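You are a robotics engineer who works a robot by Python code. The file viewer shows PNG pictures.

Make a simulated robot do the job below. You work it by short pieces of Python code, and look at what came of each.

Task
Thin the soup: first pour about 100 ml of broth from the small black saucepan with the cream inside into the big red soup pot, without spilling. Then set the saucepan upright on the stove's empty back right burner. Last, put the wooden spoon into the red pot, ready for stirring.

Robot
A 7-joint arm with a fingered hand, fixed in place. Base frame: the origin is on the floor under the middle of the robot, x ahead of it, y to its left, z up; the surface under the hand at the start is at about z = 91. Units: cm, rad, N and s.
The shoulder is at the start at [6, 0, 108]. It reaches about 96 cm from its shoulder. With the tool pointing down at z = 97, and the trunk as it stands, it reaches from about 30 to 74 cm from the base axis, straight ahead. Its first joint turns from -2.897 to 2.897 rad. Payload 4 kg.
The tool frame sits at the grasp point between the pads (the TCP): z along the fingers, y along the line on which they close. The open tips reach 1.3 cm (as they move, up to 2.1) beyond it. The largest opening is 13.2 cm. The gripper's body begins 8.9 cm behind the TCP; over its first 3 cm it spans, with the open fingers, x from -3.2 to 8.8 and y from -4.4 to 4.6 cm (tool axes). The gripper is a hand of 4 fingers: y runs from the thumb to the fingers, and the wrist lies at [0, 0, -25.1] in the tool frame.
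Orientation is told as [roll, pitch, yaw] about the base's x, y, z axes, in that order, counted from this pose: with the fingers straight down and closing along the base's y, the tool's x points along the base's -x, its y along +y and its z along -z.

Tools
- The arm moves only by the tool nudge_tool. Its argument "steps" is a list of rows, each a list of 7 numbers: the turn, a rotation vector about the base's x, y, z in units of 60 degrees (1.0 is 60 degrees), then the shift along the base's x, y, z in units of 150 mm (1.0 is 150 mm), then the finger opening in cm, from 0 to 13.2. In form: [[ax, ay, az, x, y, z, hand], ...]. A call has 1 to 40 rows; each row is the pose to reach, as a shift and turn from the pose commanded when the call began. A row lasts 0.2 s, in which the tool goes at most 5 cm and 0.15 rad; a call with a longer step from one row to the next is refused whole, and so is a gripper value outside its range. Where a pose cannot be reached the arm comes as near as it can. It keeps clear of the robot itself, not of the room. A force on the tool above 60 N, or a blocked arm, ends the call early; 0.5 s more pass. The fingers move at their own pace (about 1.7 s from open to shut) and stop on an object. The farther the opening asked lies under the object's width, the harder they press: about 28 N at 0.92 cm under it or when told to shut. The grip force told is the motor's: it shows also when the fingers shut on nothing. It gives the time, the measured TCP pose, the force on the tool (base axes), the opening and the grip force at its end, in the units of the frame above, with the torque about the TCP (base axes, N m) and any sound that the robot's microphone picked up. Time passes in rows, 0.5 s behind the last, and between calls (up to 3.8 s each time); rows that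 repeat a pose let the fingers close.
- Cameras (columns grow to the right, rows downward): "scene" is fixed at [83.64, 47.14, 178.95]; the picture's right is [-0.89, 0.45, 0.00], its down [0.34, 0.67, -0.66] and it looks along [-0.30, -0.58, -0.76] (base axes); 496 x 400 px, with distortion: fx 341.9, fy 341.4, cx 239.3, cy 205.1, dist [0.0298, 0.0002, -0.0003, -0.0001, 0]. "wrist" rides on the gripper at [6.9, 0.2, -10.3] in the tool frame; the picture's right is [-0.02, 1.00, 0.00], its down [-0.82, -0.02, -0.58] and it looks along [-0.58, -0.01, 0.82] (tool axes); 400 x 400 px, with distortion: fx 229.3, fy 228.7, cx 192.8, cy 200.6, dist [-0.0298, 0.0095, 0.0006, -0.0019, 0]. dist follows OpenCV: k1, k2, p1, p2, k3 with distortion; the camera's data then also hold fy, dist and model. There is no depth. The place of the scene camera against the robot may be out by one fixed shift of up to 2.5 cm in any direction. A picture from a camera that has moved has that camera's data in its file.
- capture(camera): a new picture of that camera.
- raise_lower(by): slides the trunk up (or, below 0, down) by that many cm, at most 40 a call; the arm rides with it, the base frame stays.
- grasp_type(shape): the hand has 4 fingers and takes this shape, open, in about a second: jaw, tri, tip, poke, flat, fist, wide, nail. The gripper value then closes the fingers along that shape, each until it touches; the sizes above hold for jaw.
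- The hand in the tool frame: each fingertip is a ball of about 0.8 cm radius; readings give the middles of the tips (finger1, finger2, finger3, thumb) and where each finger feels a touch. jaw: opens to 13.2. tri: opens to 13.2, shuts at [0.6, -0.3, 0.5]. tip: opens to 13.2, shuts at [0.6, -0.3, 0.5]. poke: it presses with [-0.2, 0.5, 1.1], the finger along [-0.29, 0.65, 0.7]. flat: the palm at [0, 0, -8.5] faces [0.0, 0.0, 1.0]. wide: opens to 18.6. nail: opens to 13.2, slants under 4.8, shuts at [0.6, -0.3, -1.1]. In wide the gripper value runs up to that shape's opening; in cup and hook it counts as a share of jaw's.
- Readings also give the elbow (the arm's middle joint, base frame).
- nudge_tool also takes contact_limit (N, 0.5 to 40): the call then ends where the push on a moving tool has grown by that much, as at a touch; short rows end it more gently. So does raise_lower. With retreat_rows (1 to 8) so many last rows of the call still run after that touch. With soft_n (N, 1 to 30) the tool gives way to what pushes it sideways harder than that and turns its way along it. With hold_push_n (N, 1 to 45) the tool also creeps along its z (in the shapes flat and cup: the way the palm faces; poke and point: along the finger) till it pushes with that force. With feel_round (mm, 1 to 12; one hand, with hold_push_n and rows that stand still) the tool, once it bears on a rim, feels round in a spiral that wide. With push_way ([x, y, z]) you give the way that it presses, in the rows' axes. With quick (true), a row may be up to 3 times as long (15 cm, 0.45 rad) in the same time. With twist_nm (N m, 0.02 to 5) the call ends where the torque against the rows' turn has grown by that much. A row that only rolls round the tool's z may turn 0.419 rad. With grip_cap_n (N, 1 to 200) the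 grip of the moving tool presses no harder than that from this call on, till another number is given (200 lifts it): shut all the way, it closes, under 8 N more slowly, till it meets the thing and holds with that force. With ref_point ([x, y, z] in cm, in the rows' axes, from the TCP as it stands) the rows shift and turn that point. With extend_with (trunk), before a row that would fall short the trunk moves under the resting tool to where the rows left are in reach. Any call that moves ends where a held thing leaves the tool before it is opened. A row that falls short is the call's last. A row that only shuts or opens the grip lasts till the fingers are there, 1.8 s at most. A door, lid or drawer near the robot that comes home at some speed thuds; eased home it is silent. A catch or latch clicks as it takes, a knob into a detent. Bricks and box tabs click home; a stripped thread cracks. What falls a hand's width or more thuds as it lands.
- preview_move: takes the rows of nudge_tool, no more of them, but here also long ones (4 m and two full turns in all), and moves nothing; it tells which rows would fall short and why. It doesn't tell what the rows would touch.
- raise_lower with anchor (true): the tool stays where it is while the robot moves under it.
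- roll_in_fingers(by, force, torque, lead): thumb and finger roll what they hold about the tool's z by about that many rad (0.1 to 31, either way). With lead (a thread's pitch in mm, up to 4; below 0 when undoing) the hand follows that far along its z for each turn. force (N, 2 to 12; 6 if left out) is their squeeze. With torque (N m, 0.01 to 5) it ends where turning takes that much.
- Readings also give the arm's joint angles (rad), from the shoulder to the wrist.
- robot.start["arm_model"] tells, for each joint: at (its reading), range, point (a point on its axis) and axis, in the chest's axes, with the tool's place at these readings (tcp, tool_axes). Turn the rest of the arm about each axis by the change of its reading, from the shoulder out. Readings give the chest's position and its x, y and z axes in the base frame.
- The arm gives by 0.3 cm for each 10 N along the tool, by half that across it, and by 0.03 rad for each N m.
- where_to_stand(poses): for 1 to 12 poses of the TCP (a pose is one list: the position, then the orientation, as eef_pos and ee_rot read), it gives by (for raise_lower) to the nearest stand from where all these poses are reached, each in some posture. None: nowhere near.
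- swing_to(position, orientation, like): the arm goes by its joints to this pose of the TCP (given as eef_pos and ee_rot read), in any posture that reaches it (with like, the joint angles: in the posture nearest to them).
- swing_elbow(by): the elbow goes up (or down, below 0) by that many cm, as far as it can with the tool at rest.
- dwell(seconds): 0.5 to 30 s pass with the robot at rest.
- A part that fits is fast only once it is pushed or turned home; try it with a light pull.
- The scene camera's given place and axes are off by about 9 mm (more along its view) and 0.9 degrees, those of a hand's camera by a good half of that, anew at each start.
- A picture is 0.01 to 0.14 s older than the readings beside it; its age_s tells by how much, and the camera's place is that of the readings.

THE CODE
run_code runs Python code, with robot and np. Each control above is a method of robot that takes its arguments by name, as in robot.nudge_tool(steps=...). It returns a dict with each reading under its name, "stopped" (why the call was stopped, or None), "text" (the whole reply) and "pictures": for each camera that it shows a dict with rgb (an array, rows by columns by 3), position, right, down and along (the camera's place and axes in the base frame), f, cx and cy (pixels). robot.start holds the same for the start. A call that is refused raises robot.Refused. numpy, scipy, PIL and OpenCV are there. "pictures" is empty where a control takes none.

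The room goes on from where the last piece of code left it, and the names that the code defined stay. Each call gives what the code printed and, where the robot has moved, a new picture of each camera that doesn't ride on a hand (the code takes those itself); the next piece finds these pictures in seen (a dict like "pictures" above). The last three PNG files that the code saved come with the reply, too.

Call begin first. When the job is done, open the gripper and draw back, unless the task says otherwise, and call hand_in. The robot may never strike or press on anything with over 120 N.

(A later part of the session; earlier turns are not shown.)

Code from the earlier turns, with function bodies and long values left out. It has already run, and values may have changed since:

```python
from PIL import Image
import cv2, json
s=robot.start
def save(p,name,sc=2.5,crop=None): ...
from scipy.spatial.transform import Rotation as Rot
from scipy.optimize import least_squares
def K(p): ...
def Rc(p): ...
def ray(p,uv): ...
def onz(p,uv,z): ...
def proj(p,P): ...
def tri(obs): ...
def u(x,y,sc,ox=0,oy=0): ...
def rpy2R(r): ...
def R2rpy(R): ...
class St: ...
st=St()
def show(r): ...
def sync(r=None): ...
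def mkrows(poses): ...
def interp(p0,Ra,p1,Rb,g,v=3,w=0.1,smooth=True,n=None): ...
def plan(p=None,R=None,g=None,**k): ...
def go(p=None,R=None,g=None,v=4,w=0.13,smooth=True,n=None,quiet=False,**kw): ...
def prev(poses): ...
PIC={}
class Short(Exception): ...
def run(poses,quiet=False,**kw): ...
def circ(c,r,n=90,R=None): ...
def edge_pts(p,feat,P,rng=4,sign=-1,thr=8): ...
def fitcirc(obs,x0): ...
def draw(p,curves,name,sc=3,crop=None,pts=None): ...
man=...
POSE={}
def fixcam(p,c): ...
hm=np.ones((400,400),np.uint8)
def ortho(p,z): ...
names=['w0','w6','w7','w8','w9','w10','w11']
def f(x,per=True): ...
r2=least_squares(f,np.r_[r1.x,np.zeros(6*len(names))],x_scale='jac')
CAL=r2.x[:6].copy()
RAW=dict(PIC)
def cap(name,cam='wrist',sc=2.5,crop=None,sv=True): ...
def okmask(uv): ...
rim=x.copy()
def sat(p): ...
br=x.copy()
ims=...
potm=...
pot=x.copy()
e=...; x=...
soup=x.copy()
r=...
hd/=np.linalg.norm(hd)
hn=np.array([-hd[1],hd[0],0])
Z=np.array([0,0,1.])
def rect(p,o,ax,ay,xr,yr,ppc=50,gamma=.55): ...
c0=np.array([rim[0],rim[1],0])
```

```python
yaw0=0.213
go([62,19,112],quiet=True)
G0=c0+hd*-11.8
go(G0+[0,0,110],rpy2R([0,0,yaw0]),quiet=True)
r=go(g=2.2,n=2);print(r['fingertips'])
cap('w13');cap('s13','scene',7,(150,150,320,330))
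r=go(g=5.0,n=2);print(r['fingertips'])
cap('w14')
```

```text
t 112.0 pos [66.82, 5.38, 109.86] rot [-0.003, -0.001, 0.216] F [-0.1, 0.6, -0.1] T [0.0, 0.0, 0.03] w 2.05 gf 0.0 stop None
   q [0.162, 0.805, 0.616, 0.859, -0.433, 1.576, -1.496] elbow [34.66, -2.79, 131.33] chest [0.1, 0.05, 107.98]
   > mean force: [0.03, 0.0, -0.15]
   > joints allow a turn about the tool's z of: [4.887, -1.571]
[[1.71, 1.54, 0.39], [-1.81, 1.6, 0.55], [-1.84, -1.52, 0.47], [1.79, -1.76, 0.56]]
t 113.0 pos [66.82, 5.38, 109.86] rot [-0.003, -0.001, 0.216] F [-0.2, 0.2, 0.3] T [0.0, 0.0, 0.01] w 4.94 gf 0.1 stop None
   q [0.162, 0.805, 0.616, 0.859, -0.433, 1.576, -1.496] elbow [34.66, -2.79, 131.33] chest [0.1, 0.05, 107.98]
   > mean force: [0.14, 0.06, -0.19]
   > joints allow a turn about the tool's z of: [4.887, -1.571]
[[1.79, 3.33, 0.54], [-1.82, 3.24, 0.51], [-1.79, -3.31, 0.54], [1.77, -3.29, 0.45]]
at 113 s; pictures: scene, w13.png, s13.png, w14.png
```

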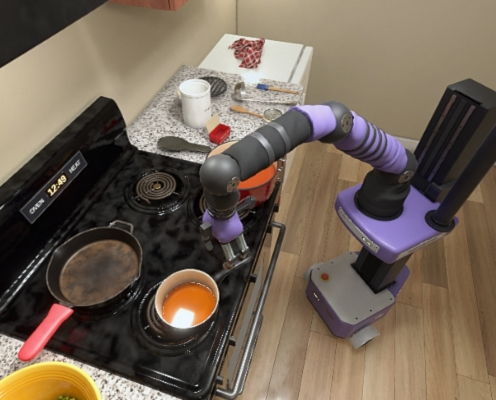

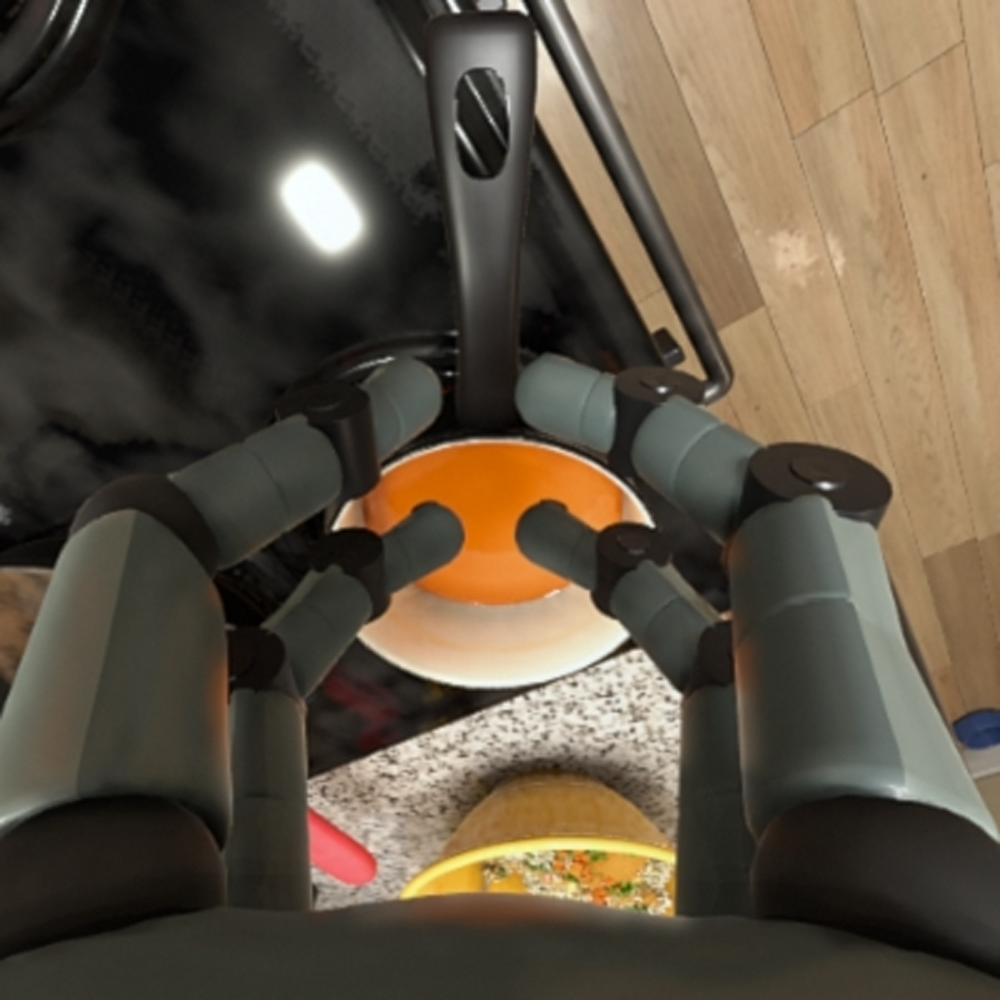

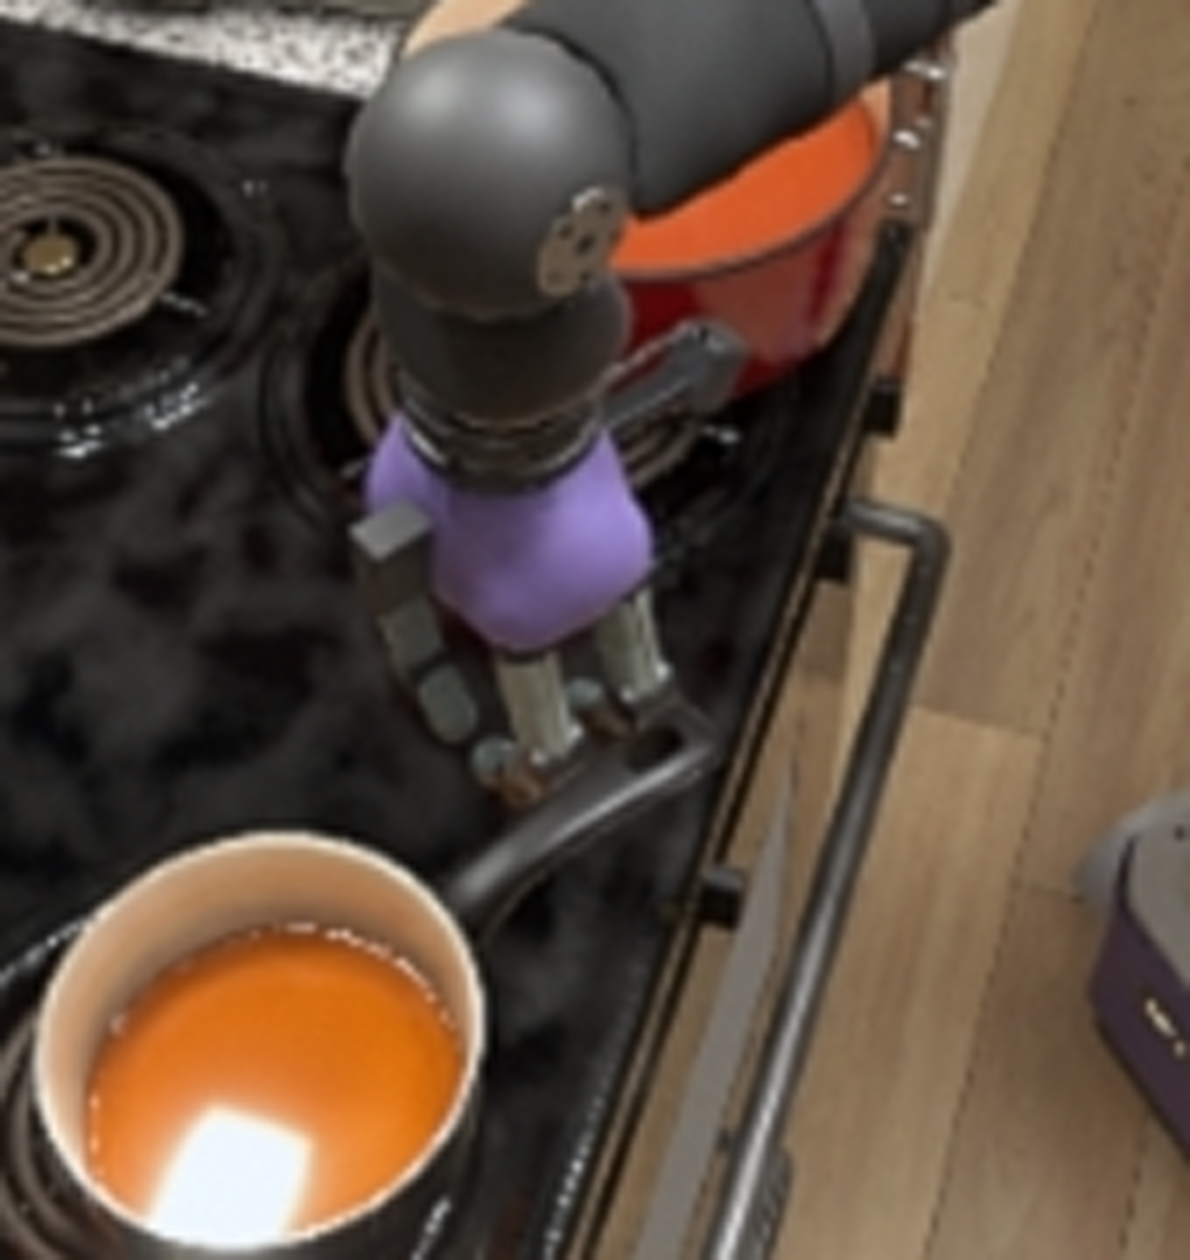

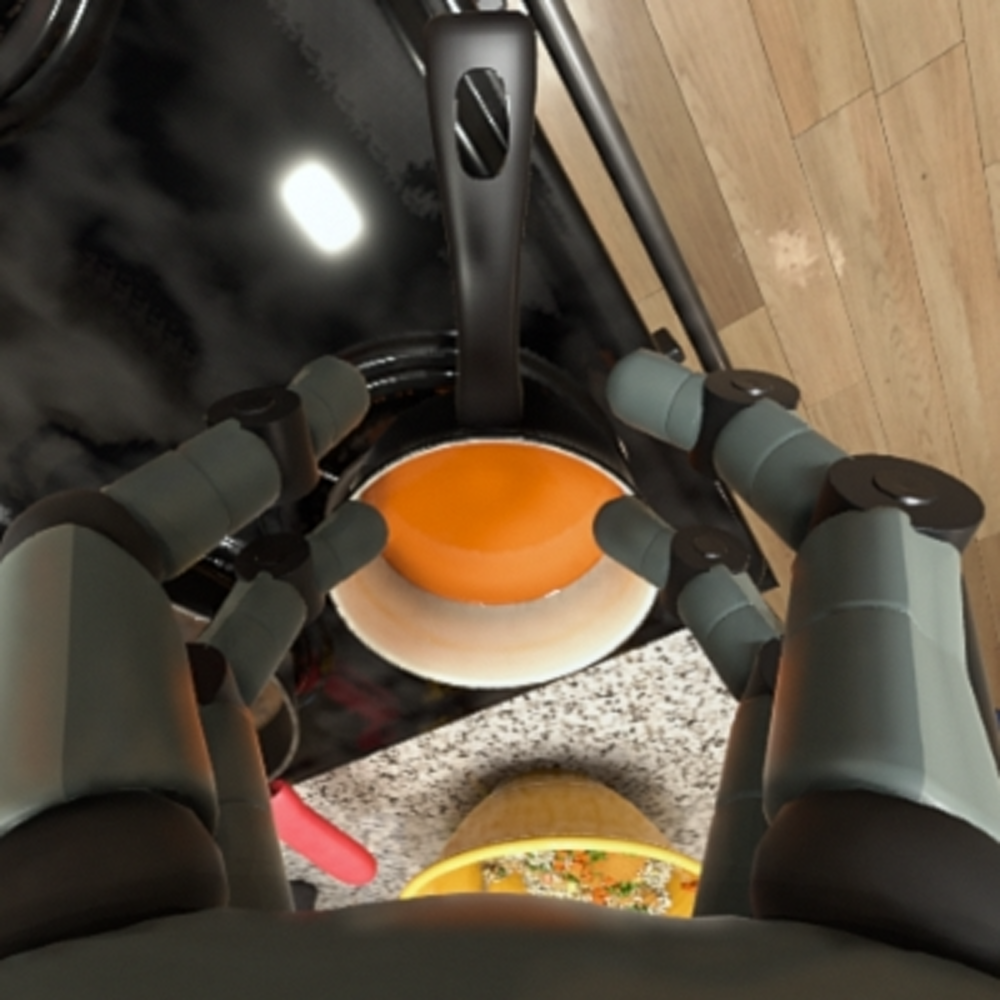

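```python
AM=s['arm_model'];qa=np.array(AM['at']);QR=np.array(AM['range']);AP=np.array(AM['point']);AX=np.array(AM['axis']);AX/=np.linalg.norm(AX,axis=1)[:,None]
def fk(q,cz=108,full=False):
    R=np.eye(3);t=np.zeros(3);pts=[]
    for i in range(7):
        pts.append(R@AP[i]+t+[0,0,cz])
        Ri=Rot.from_rotvec(AX[i]*(q[i]-qa[i])).as_matrix(); t=t+R@(AP[i]-Ri@AP[i]); R=R@Ri
    p=R@np.array(AM['tcp'])+t+[0,0,cz]; Rt=R@np.array(AM['tool_axes']).T
    return (p,Rt,np.array(pts)) if full else (p,Rt)
def ik(p,R,q0,cz=108):
    def f(q):
        a,b=fk(q,cz); return np.r_[a-p,30*Rot.from_matrix(b@R.T).as_rotvec(),.05*(q-q0)]
    r=least_squares(f,np.clip(q0,QR[:,0]+.03,QR[:,1]-.03),bounds=(QR[:,0]+.02,QR[:,1]-.02)); return r.x,np.linalg.norm(r.fun[:6])
q=np.array(st.last['joint angles']);print(fk(q)[0],R2rpy(fk(q)[1]))
BR=np.array([71.67,-39.69,0])
def hv(a): return np.array([np.cos(a),np.sin(a),0])
for cz in(108,114):
  for pit in (0,.1,.2):
    print(cz,pit,'grasp',ik(c0-12.3*hd+100*Z,rpy2R([0,pit,yaw0]),q,cz))
    for hdg in (.15,-1.15):
        for z in (100,108):
            print('    place',hdg,z,ik(BR-12.3*hv(hdg)+z*Z,rpy2R([0,pit,hdg]),np.array([.6,.9,0,.6,0,1.6,-1.5]),cz))
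Image.fromarray(np.vstack([rect(PIC[k],c0+100.2*Z,hd,hn,(-23,-4),(-3.5,3.5)) for k in('w14',)])).save('b.png')
```

```text
[ 66.88   5.39 109.96] [-0.   -0.    0.22]
108 0 grasp (array([ 0.22,  0.83,  0.6 ,  1.14, -0.45,  1.3 , -1.44]), np.float64(0.00010442278712694767))
    place 0.15 100 (array([ 0.68,  1.11,  0.09,  0.46, -0.08,  1.57, -2.36]), np.float64(0.00020429355929926804))
    place 0.15 108 (array([ 0.66,  1.11, -0.01,  0.21,  0.01,  1.79, -2.38]), np.float64(1.4403694518076329))
    place -1.15 100 (array([ 0.42,  1.04, -0.07,  0.59,  0.06,  1.51, -0.88]), np.float64(6.682052550931831e-05))
    place -1.15 108 (array([ 0.43,  1.11, -0.11,  0.21,  0.1 ,  1.8 , -0.87]), np.float64(0.9081069360081192))
108 0.1 grasp (array([ 0.16,  0.91,  0.59,  0.97, -0.45,  1.47, -1.46]), np.float64(3.676659864188763e-05))
    place 0.15 100 (array([ 0.63,  1.23, -0.04,  0.21, -0.03,  1.75, -2.37]), np.float64(0.8823256924610983))
    place 0.15 108 (array([ 0.64,  1.12,  0.11,  0.21, -0.17,  1.83, -2.36]), np.float64(2.7193700174800783))
    place -1.15 100 (array([ 0.46,  1.23, -0.04,  0.21,  0.1 ,  1.77, -0.88]), np.float64(0.45889639833350765))
    place -1.15 108 (array([ 0.45,  1.12, -0.09,  0.21,  0.15,  1.84, -0.88]), np.float64(2.308262885843612))
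108 0.2 grasp (array([ 0.1 ,  1.01,  0.57,  0.77, -0.46,  1.66, -1.5 ]), np.float64(8.015726603807591e-05))
    place 0.15 100 (array([ 0.61,  1.24,  0.02,  0.21, -0.16,  1.79, -2.35]), np.float64(2.1812718474517943))
    place 0.15 108 (array([ 0.62,  1.13,  0.13,  0.21, -0.27,  1.87, -2.36]), np.float64(3.9801911759519273))
    place -1.15 100 (array([ 0.48,  1.23, -0.05,  0.21,  0.17,  1.81, -0.89]), np.float64(1.8771900958498593))
    place -1.15 108 (array([ 0.47,  1.13, -0.18,  0.21,  0.3 ,  1.89, -0.89]), np.float64(3.6879332210089895))
114 0 grasp (array([ 0.22,  0.88,  0.58,  1.22, -0.48,  1.17, -1.41]), np.float64(0.0001325160565184101))
    place 0.15 100 (array([ 0.7 ,  1.1 ,  0.13,  0.66, -0.12,  1.39, -2.34]), np.float64(9.143789847379768e-05))
    place 0.15 108 (array([ 0.67,  1.17,  0.06,  0.27, -0.05,  1.7 , -2.37]), np.float64(0.0017456756786091987))
    place -1.15 100 (array([ 0.41,  1.06, -0.08,  0.75,  0.07,  1.34, -0.89]), np.float64(0.00010765974373885626))
    place -1.15 108 (array([ 0.42,  1.06, -0.06,  0.5 ,  0.05,  1.58, -0.87]), np.float64(0.00012849406126373561))
114 0.1 grasp (array([ 0.17,  0.96,  0.57,  1.07, -0.47,  1.34, -1.44]), np.float64(7.454689993601353e-05))
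    place 0.15 100 (array([ 0.64,  1.28,  0.03,  0.29, -0.1 ,  1.64, -2.35]), np.float64(0.0012914235384265055))
    place 0.15 108 (array([ 0.63,  1.2 , -0.05,  0.21, -0.03,  1.77, -2.37]), np.float64(1.2773888050285778))
    place -1.15 100 (array([ 0.46,  1.19, -0.03,  0.48,  0.09,  1.56, -0.89]), np.float64(0.0001919662131910975))
    place -1.15 108 (array([ 0.46,  1.2 , -0.06,  0.21,  0.12,  1.79, -0.88]), np.float64(0.8564327411604573))
114 0.2 grasp (array([ 0.12,  1.05,  0.56,  0.89, -0.47,  1.51, -1.47]), np.float64(1.8588558959966866e-05))
    place 0.15 100 (array([ 0.6 ,  1.32, -0.07,  0.21, -0.08,  1.72, -2.35]), np.float64(1.2854042704739126))
    place 0.15 108 (array([ 0.63,  1.21,  0.24,  0.21, -0.37,  1.82, -2.33]), np.float64(2.566936734857618))
    place -1.15 100 (array([ 0.48,  1.32, -0.04,  0.21,  0.16,  1.75, -0.9 ]), np.float64(0.9766239696008364))
    place -1.15 108 (array([ 0.48,  1.21, -0.02,  0.21,  0.15,  1.83, -0.88]), np.float64(2.265148507443904))
at 113 s; pictures: b.png
```

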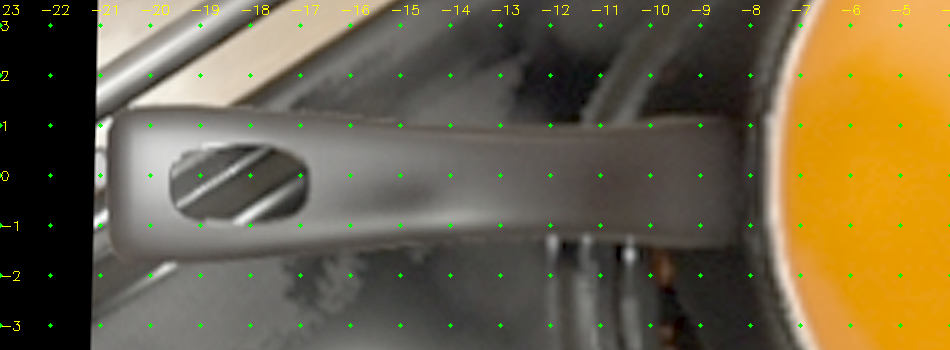

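```python
r=robot.raise_lower(by=6,anchor=True);st.last=r;show(r);sync(r)
PIT=.15
Rg=rpy2R([0,PIT,yaw0]);Pg=c0-12.15*hd-.1*hn+100.55*Z
go(Pg+5*Z,Rg,quiet=True)
r=robot.dwell(seconds=20);print('zero',r['mean force']);st.last=r
go(Pg,v=1.5,contact_limit=5)
cap('w15');cap('s15','scene',8,(150,210,290,330))
```

```text
t 114.5 pos [66.99, 5.39, 109.67] rot [-0.004, 0.001, 0.215] F [0.7, -0.1, -0.7] T [0.01, -0.02, -0.01] w 4.96 gf 0.2 stop None
   q [0.197, 0.82, 0.616, 1.026, -0.445, 1.415, -1.459] elbow [34.89, -3.68, 136.82] chest [-0.04, 0.02, 113.83]
zero [-0.04, -0.03, 0.08]
t 137.9 pos [66.47, 5.31, 100.81] rot [-0.004, 0.151, 0.215] F [0.6, -0.2, 0.9] T [0.03, 0.0, 0.0] w 4.96 gf 0.1 stop None
   q [0.145, 0.991, 0.56, 0.969, -0.468, 1.445, -1.459] elbow [38.7, -2.78, 131.58] chest [-0.04, 0.02, 113.82]
   > joints allow a turn about the tool's z of: [4.887, -1.745]
at 138 s; pictures: scene, w15.png, s15.png
```

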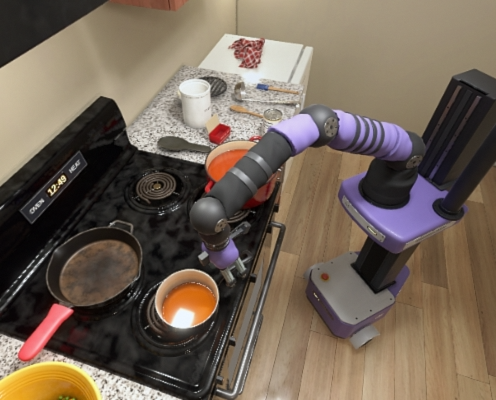

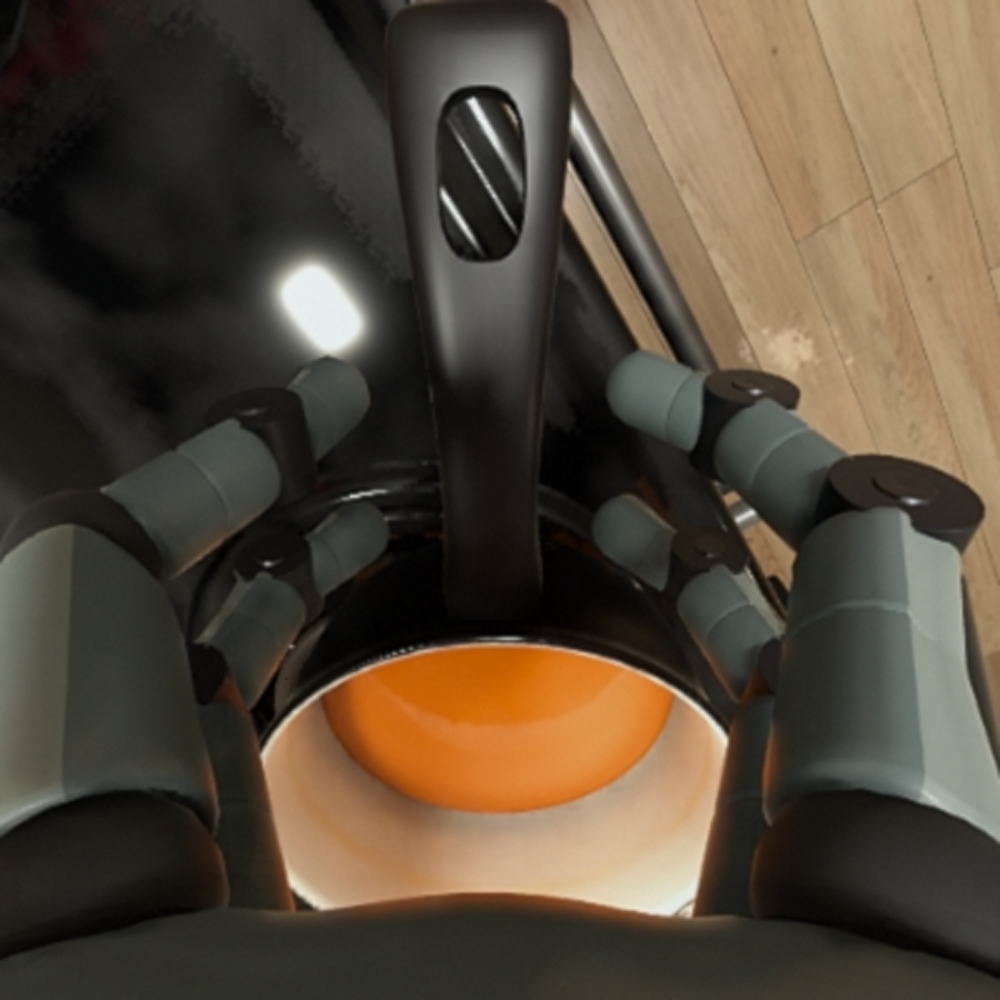

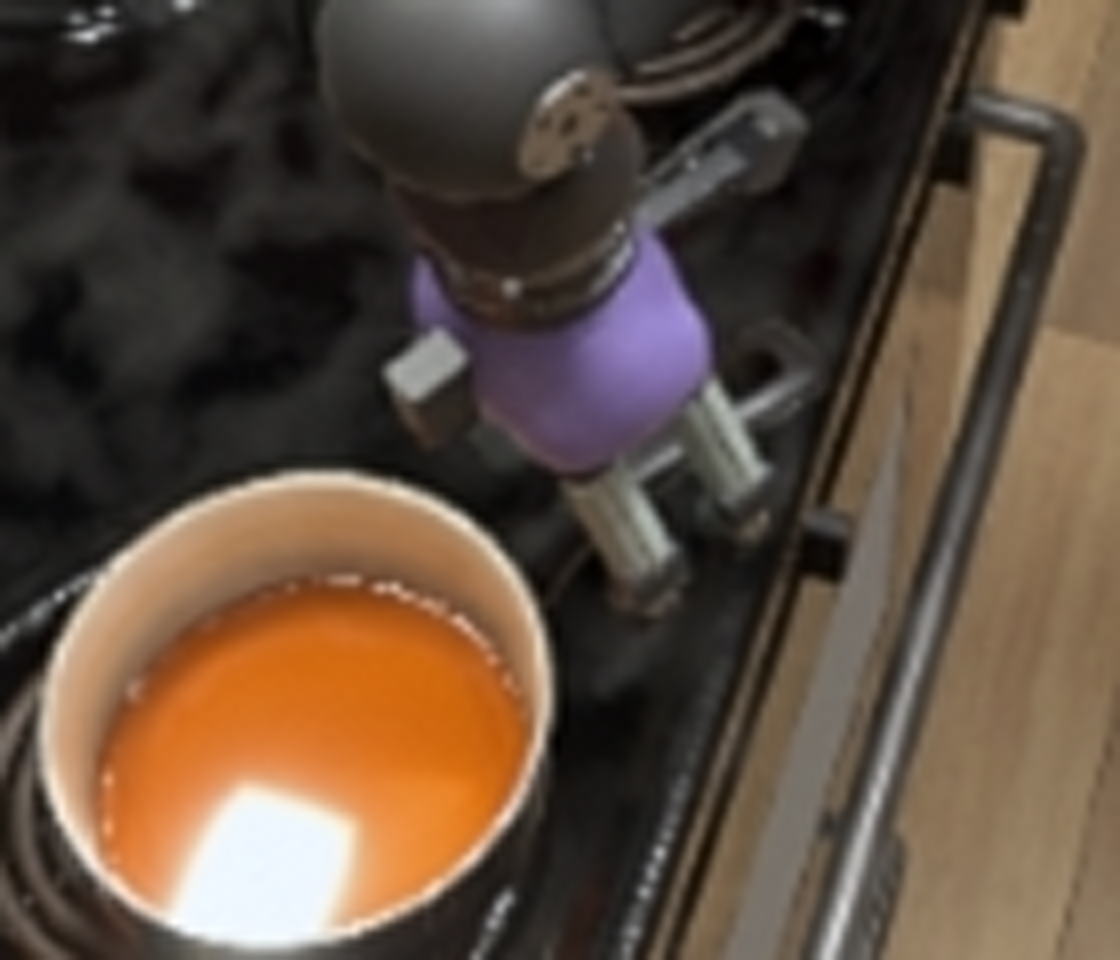

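```python
r=robot.dwell(seconds=.5);st.last=r;sync(r)
go(Pg,Rg,n=2)
p=cap('w16',sv=False)
def tips(r): return np.array(r['eef_pos'])+np.array(r['fingertips'])@rpy2R(r['ee_rot']).T
T=tips(st.last);print(T, (T-c0)@hd,(T-c0)@hn)
cur=[]
for t in T:
    d=t-p['position'];d/=np.linalg.norm(d);a=np.cross(d,Z);a/=np.linalg.norm(a);cur.append(circ(t,.8,16,np.c_[a,np.cross(d,a),d]))
draw(p,cur+[circ(rim[:3],rim[3]),circ(br[:3],br[3])],'a.png',4,(80,0,320,380))
Image.fromarray(np.vstack([rect(PIC[k],c0+100.9*Z,hd,hn,(-23,-4),(-3.5,3.5)) for k in('w1','w14','w16')])).save('b.png')
```

```text
t 139.0 pos [66.51, 5.16, 100.53] rot [0.011, 0.153, 0.216] F [-0.5, 0.5, 0.0] T [0.0, 0.0, 0.0] w 4.96 gf 0.1 stop None
   q [0.15, 1.0, 0.564, 0.96, -0.461, 1.447, -1.468] elbow [38.63, -2.96, 131.05] chest [-0.03, 0.0, 113.82]
   > joints allow a turn about the tool's z of: [4.887, -1.745]
[[ 63.99   8.02 100.31]
 [ 67.5    8.7   99.78]
 [ 68.86   2.29  99.69]
 [ 65.43   1.56 100.32]] [-14.09 -10.52 -10.55 -14.05] [ 3.16  3.08 -3.47 -3.46]
at 139 s; pictures: scene, a.png, b.png
```

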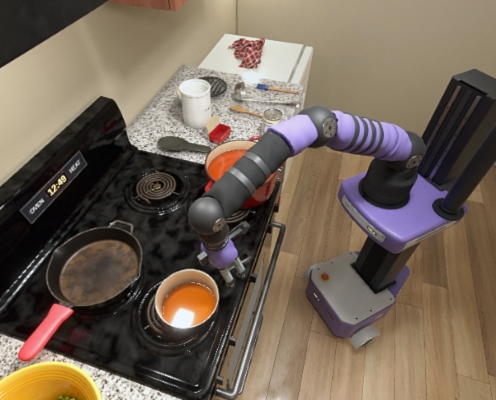

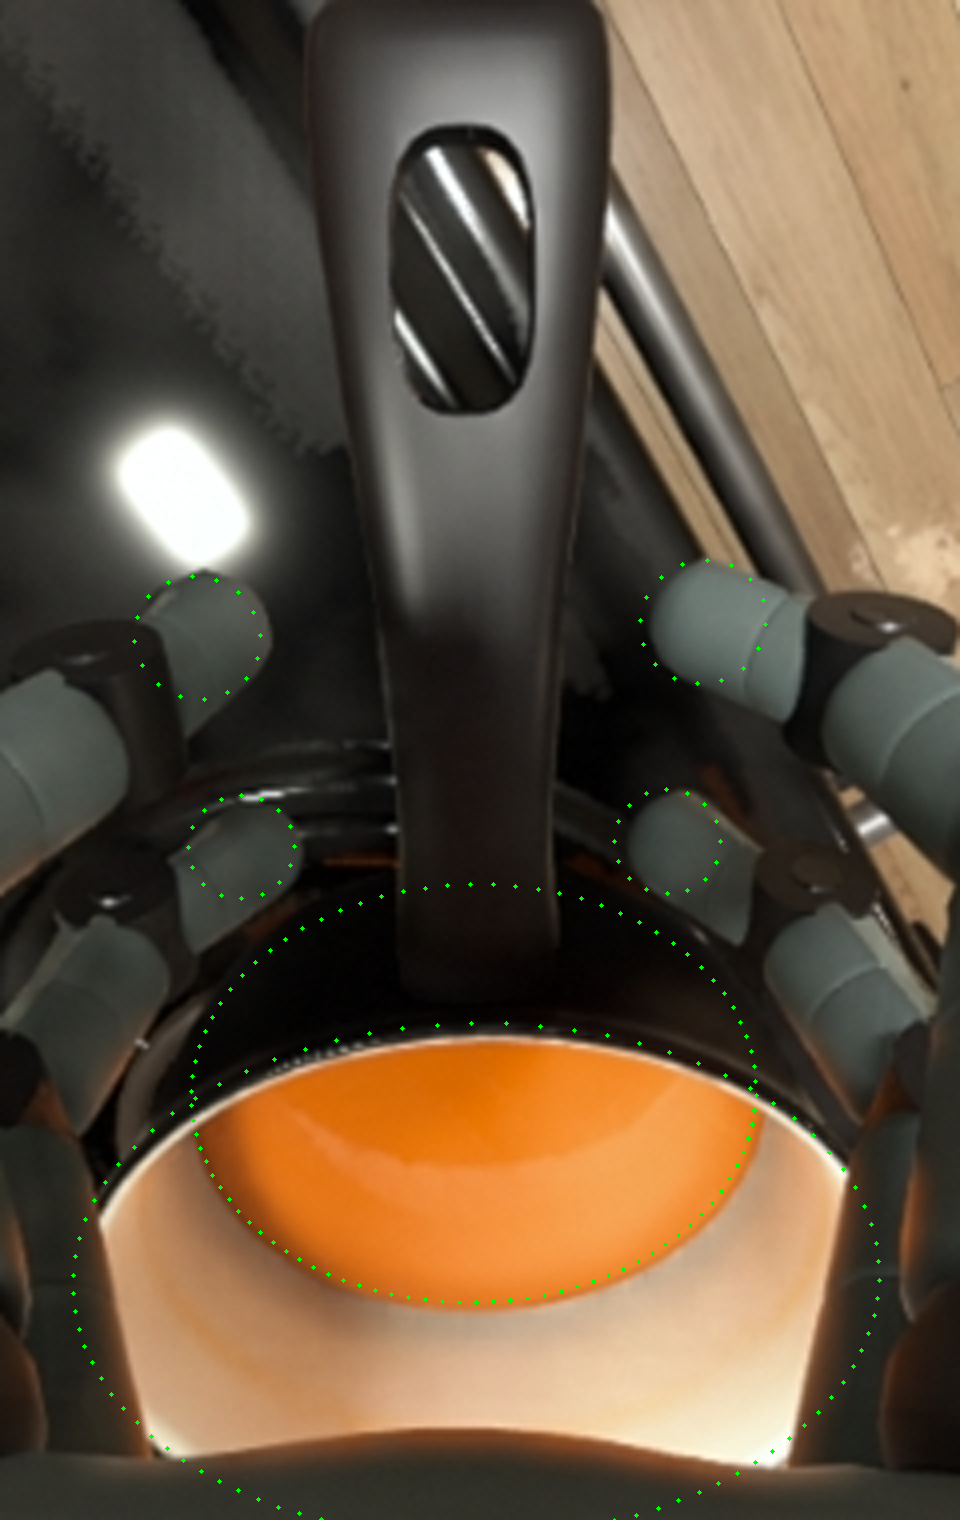

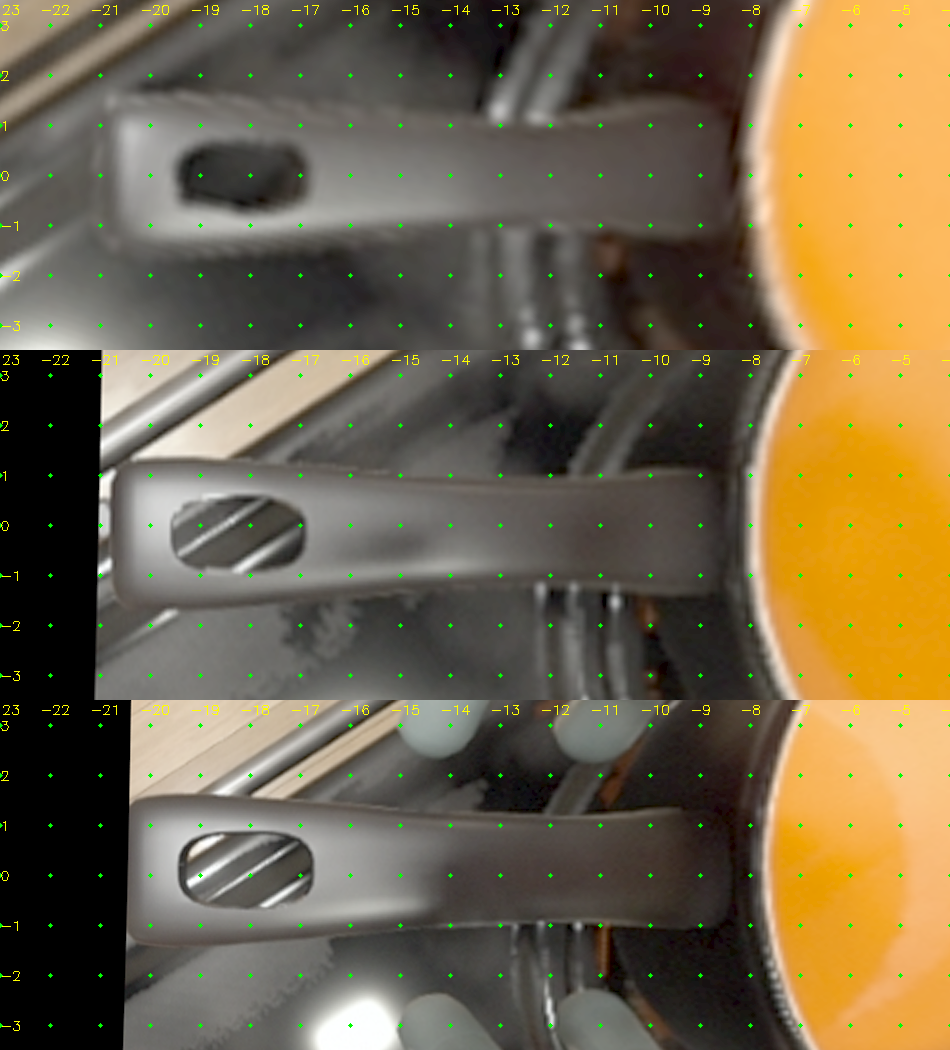

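```python
go(st.p+.15*hn,g=3.2,n=2,quiet=True)
r=run([(st.p,st.R,g) for g in (2.8,2.4,2.0,1.6,1.2,0.6,0,0,0)])
print(r['fingertips'])
p=cap('w17')
```

```text
t 142.8 pos [66.59, 5.31, 100.45] rot [0.009, 0.154, 0.215] F [-0.8, -0.6, 0.5] T [0.03, 0.03, 0.02] w 2.42 gf 27.8 stop None
   q [0.148, 0.998, 0.564, 0.96, -0.461, 1.447, -1.466] elbow [38.66, -2.61, 131.53] chest [-0.03, 0.02, 113.82]
   > mean force: [-0.08, -0.51, 0.04]
   > touch: [[1.86, 1.17, 0.41], [-1.81, 1.19, 0.38], [-1.89, -1.19, 0.46], [1.9, -1.17, 0.37]]
   > joints allow a turn about the tool's z of: [4.887, -1.745]
[[1.82, 1.76, 0.43], [-1.81, 1.55, 0.44], [-1.8, -1.57, 0.35], [1.78, -1.79, 0.34]]
at 143 s; pictures: scene, w17.png
```

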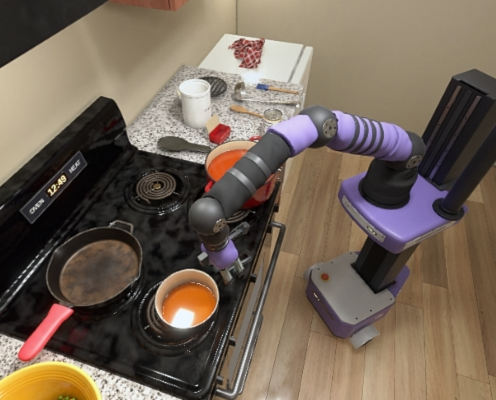

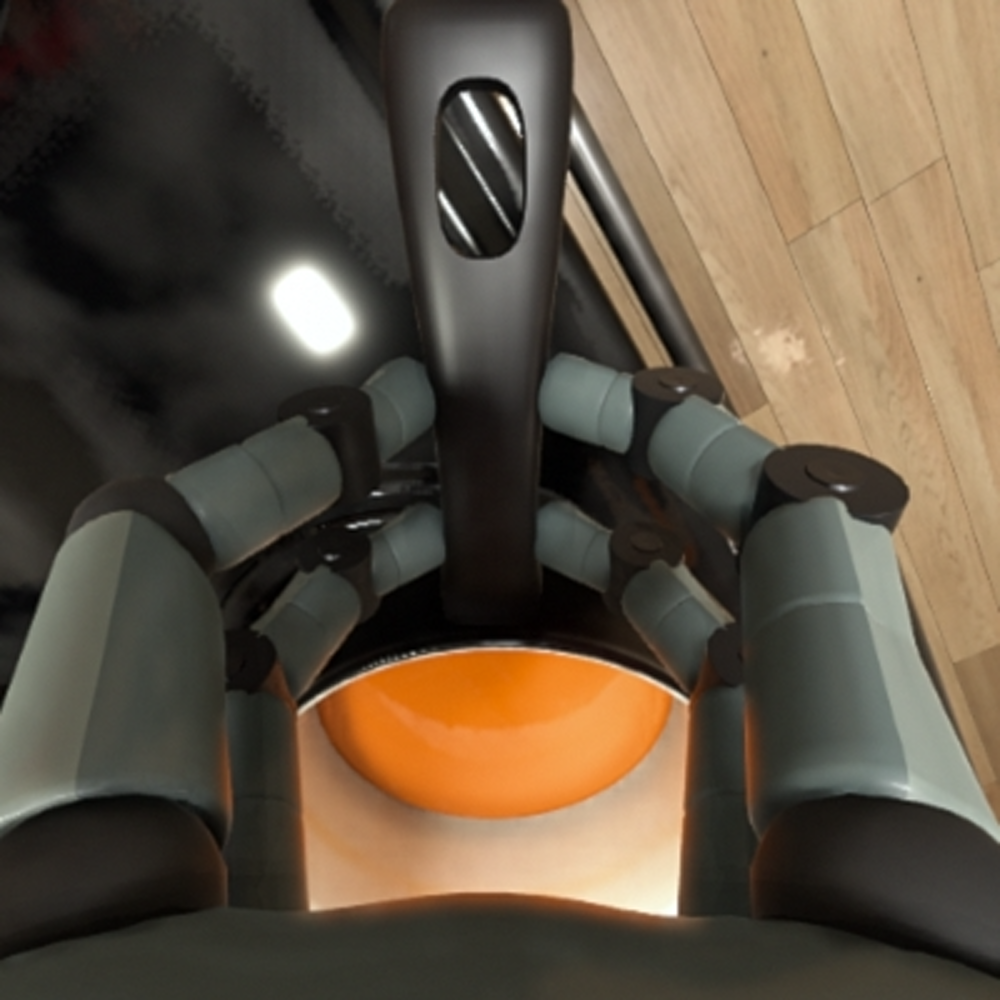

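```python
P_grip=st.p.copy();R_grip=st.R.copy()
r=go(st.p+1.5*Z,n=8);print(r['fingertips'])
p=cap('w18');cap('s18','scene',8,(140,210,290,350))
r=robot.dwell(seconds=3);show(r);st.last=r
p=cap('w19')
```

```text
t 144.5 pos [66.49, 5.32, 101.89] rot [0.009, 0.164, 0.214] F [0.7, 0.8, -5.5] T [-0.08, 0.38, -0.02] w 2.42 gf 28.2 stop None
   q [0.138, 0.995, 0.564, 0.922, -0.456, 1.496, -1.475] elbow [38.86, -2.69, 131.37] chest [0.01, 0.03, 113.82]
   > touch: [[1.9, 1.26, 0.44], [-1.92, 1.24, 0.44], [-1.9, -1.11, 0.42], [1.93, -1.14, 0.4]]
   > joints allow a turn about the tool's z of: [4.887, -1.745]
[[1.82, 1.76, 0.43], [-1.84, 1.82, 0.36], [-1.8, -1.57, 0.35], [1.88, -1.78, 0.31]]
t 147.5 pos [66.49, 5.33, 101.94] rot [0.009, 0.164, 0.214] F [0.0, 0.3, -5.9] T [-0.09, 0.41, -0.04] w 2.42 gf 27.5 stop None
   q [0.138, 0.995, 0.564, 0.92, -0.454, 1.497, -1.475] elbow [38.86, -2.69, 131.37] chest [0.01, 0.03, 113.82]
   > mean force: [0.44, 0.12, -5.1]
   > touch: [[1.93, 1.33, 0.34], [-1.93, 1.23, 0.36], [-1.8, -1.01, 0.42], [1.85, -1.23, 0.43]]
at 148 s; pictures: scene, w18.png, s18.png, w19.png
```

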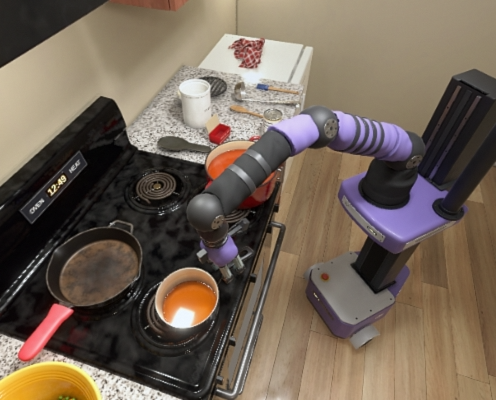

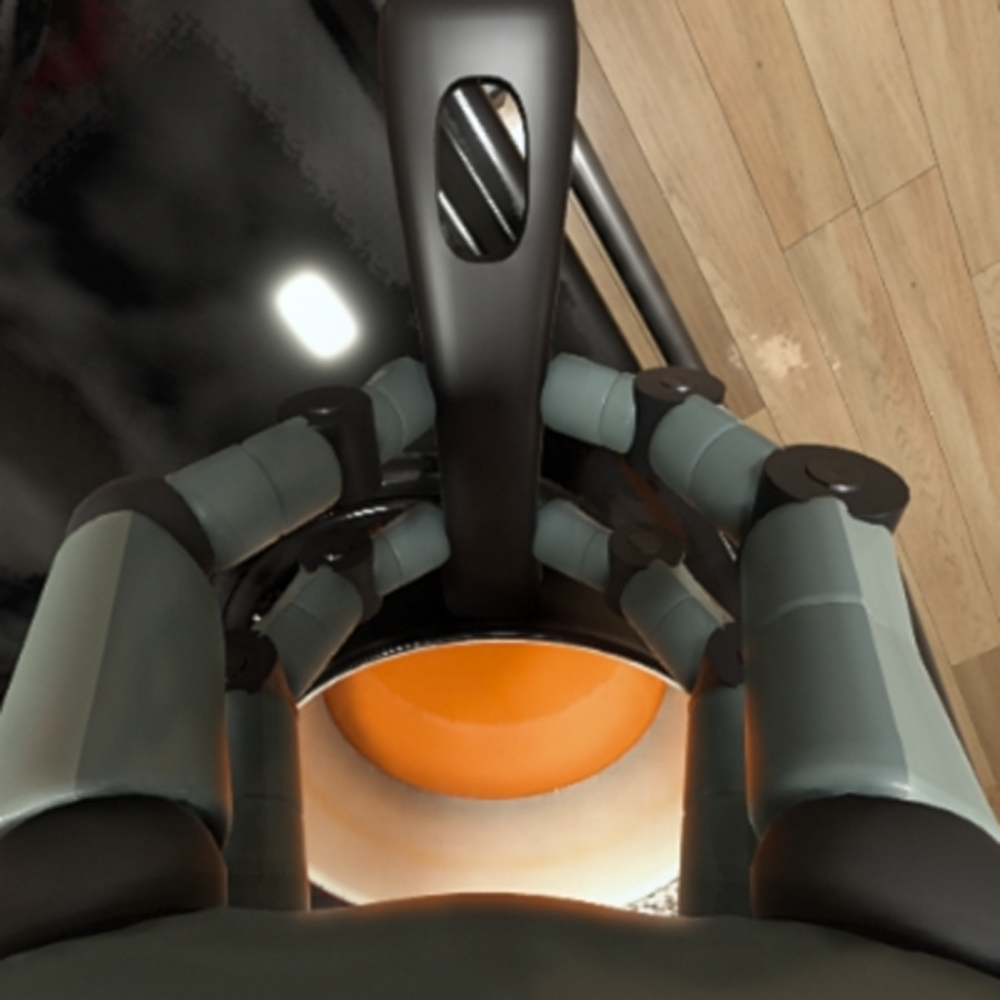

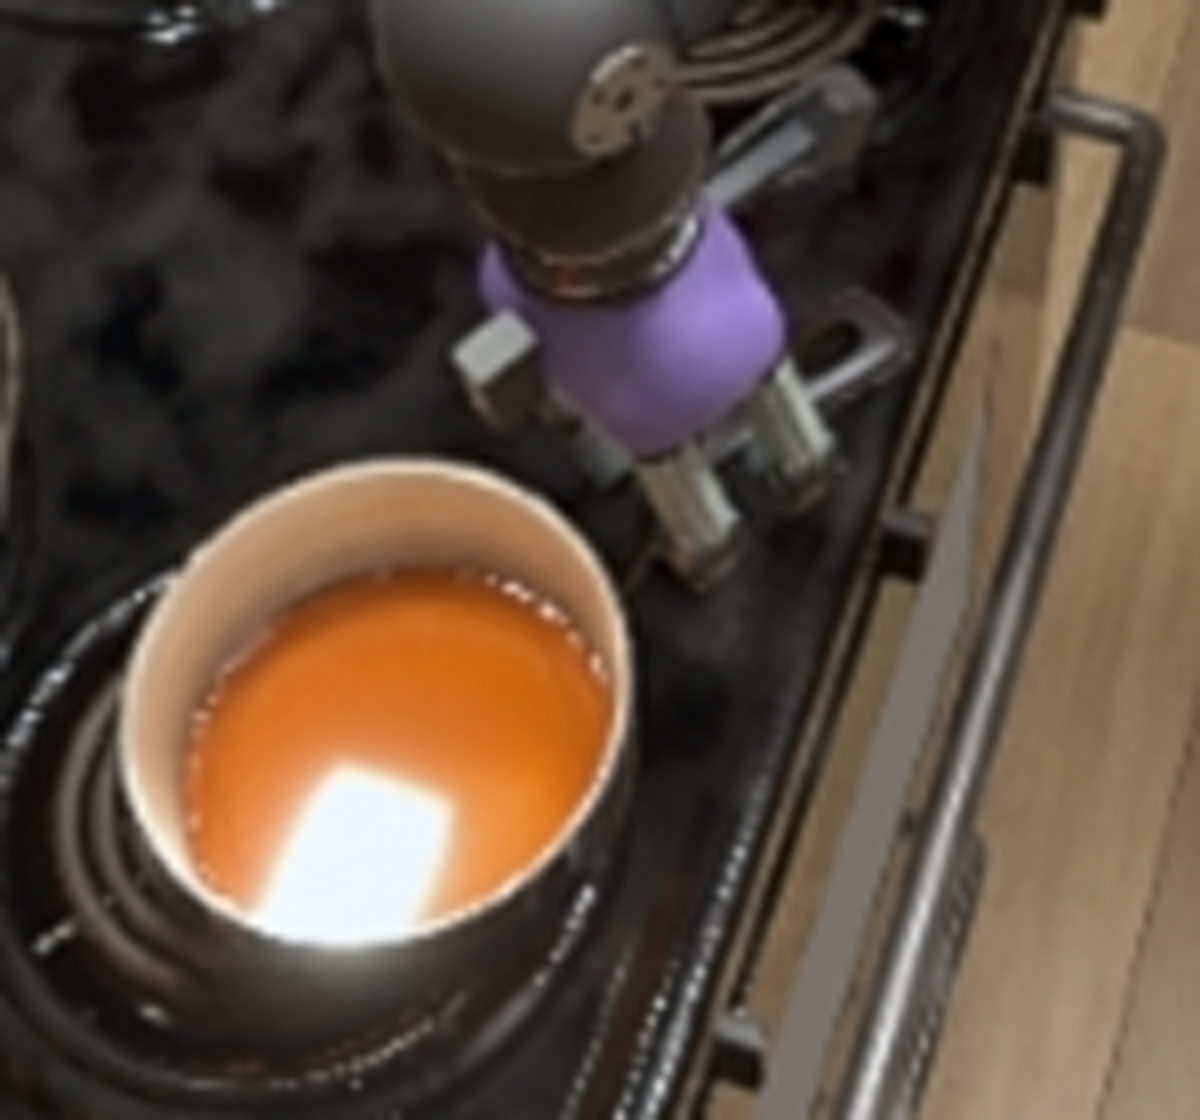

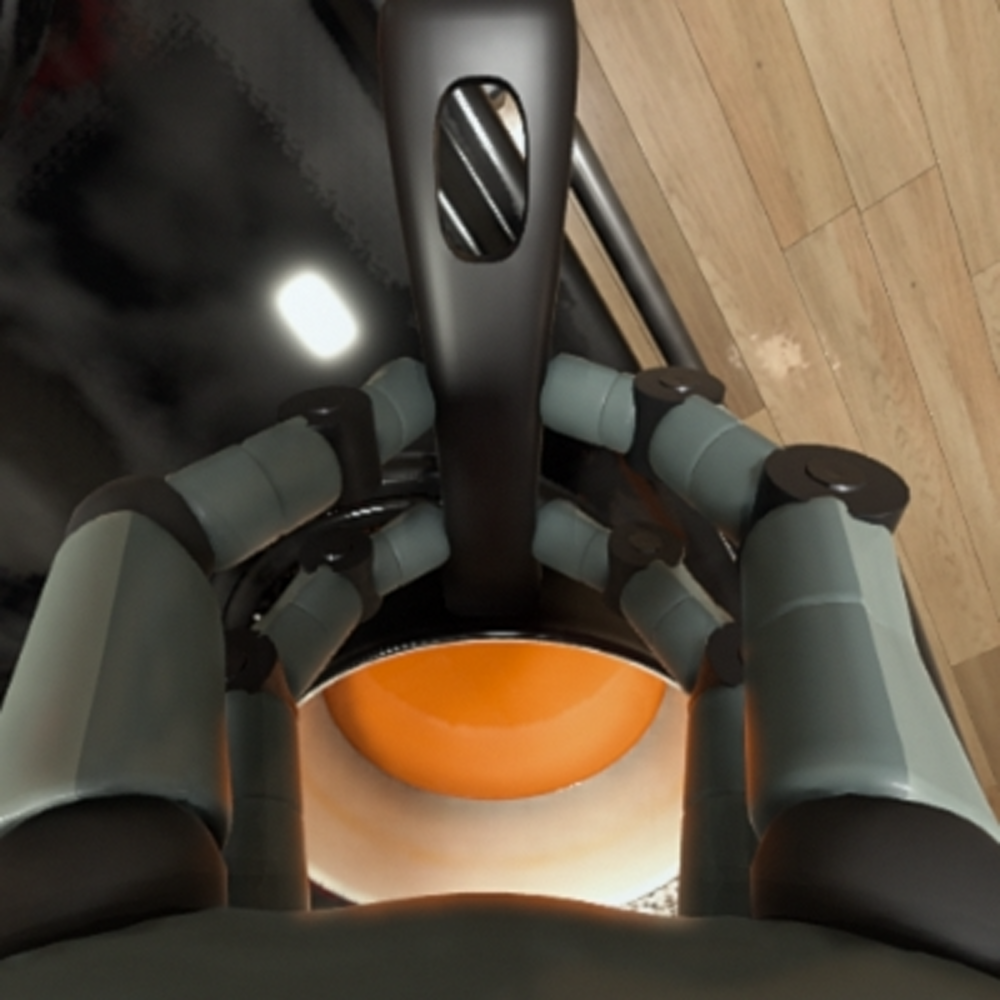

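```python
r=go(st.p+1.5*Z,n=8);print(r['fingertips'])
p=cap('w20',sv=False)
r=robot.dwell(seconds=5);show(r);st.last=r
p=cap('w21');cap('s21','scene',8,(140,210,290,350))
```

```text
t 150.1 pos [66.62, 5.37, 103.93] rot [0.006, 0.146, 0.208] F [0.3, -0.4, -0.1] T [-0.03, 0.01, 0.03] w 0.49 gf 0.0 stop stopped in row 8: the held thing left the tool; the commanded pose is now the measured one
   q [0.14, 0.967, 0.567, 0.913, -0.447, 1.51, -1.473] elbow [38.38, -2.64, 132.5] chest [0.0, 0.04, 113.82]
   > joints allow a turn about the tool's z of: [4.887, -1.745]
   > stopped in row 8: the held thing left the tool; the commanded pose is now the measured one
Traceback (most recent call last):
  File "code18", line 2, in <module>
    r=go(st.p+1.5*Z,n=8);print(r['fingertips'])
  File "code3", line 45, in go
    return run(plan(p,R,g,v=v,w=w,smooth=smooth,n=n),quiet=quiet,**kw)
  File "code5", line 13, in run
    raise Short(r['stopped'])
Short: stopped in row 8: the held thing left the tool; the commanded pose is now the measured one
at 150 s; pictures: scene
```

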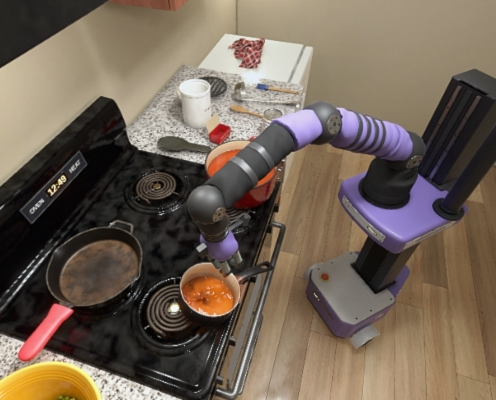

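```python
save(seen['scene'],'a.png',8,(130,220,300,360))
r=robot.dwell(seconds=2);show(r);st.last=r
p=cap('w21');cap('s21','scene',8,(130,220,300,360))
```

```text
t 156.0 pos [66.58, 5.36, 103.95] rot [0.006, 0.146, 0.208] F [0.8, -0.1, 0.2] T [0.03, 0.01, 0.03] w 0.0 gf 28.0 stop None
   q [0.14, 0.967, 0.567, 0.913, -0.447, 1.511, -1.473] elbow [38.38, -2.64, 132.5] chest [-0.04, 0.02, 113.82]
   > mean force: [-0.04, -0.12, 0.09]
at 156 s; pictures: scene, a.png, w21.png, s21.png
```

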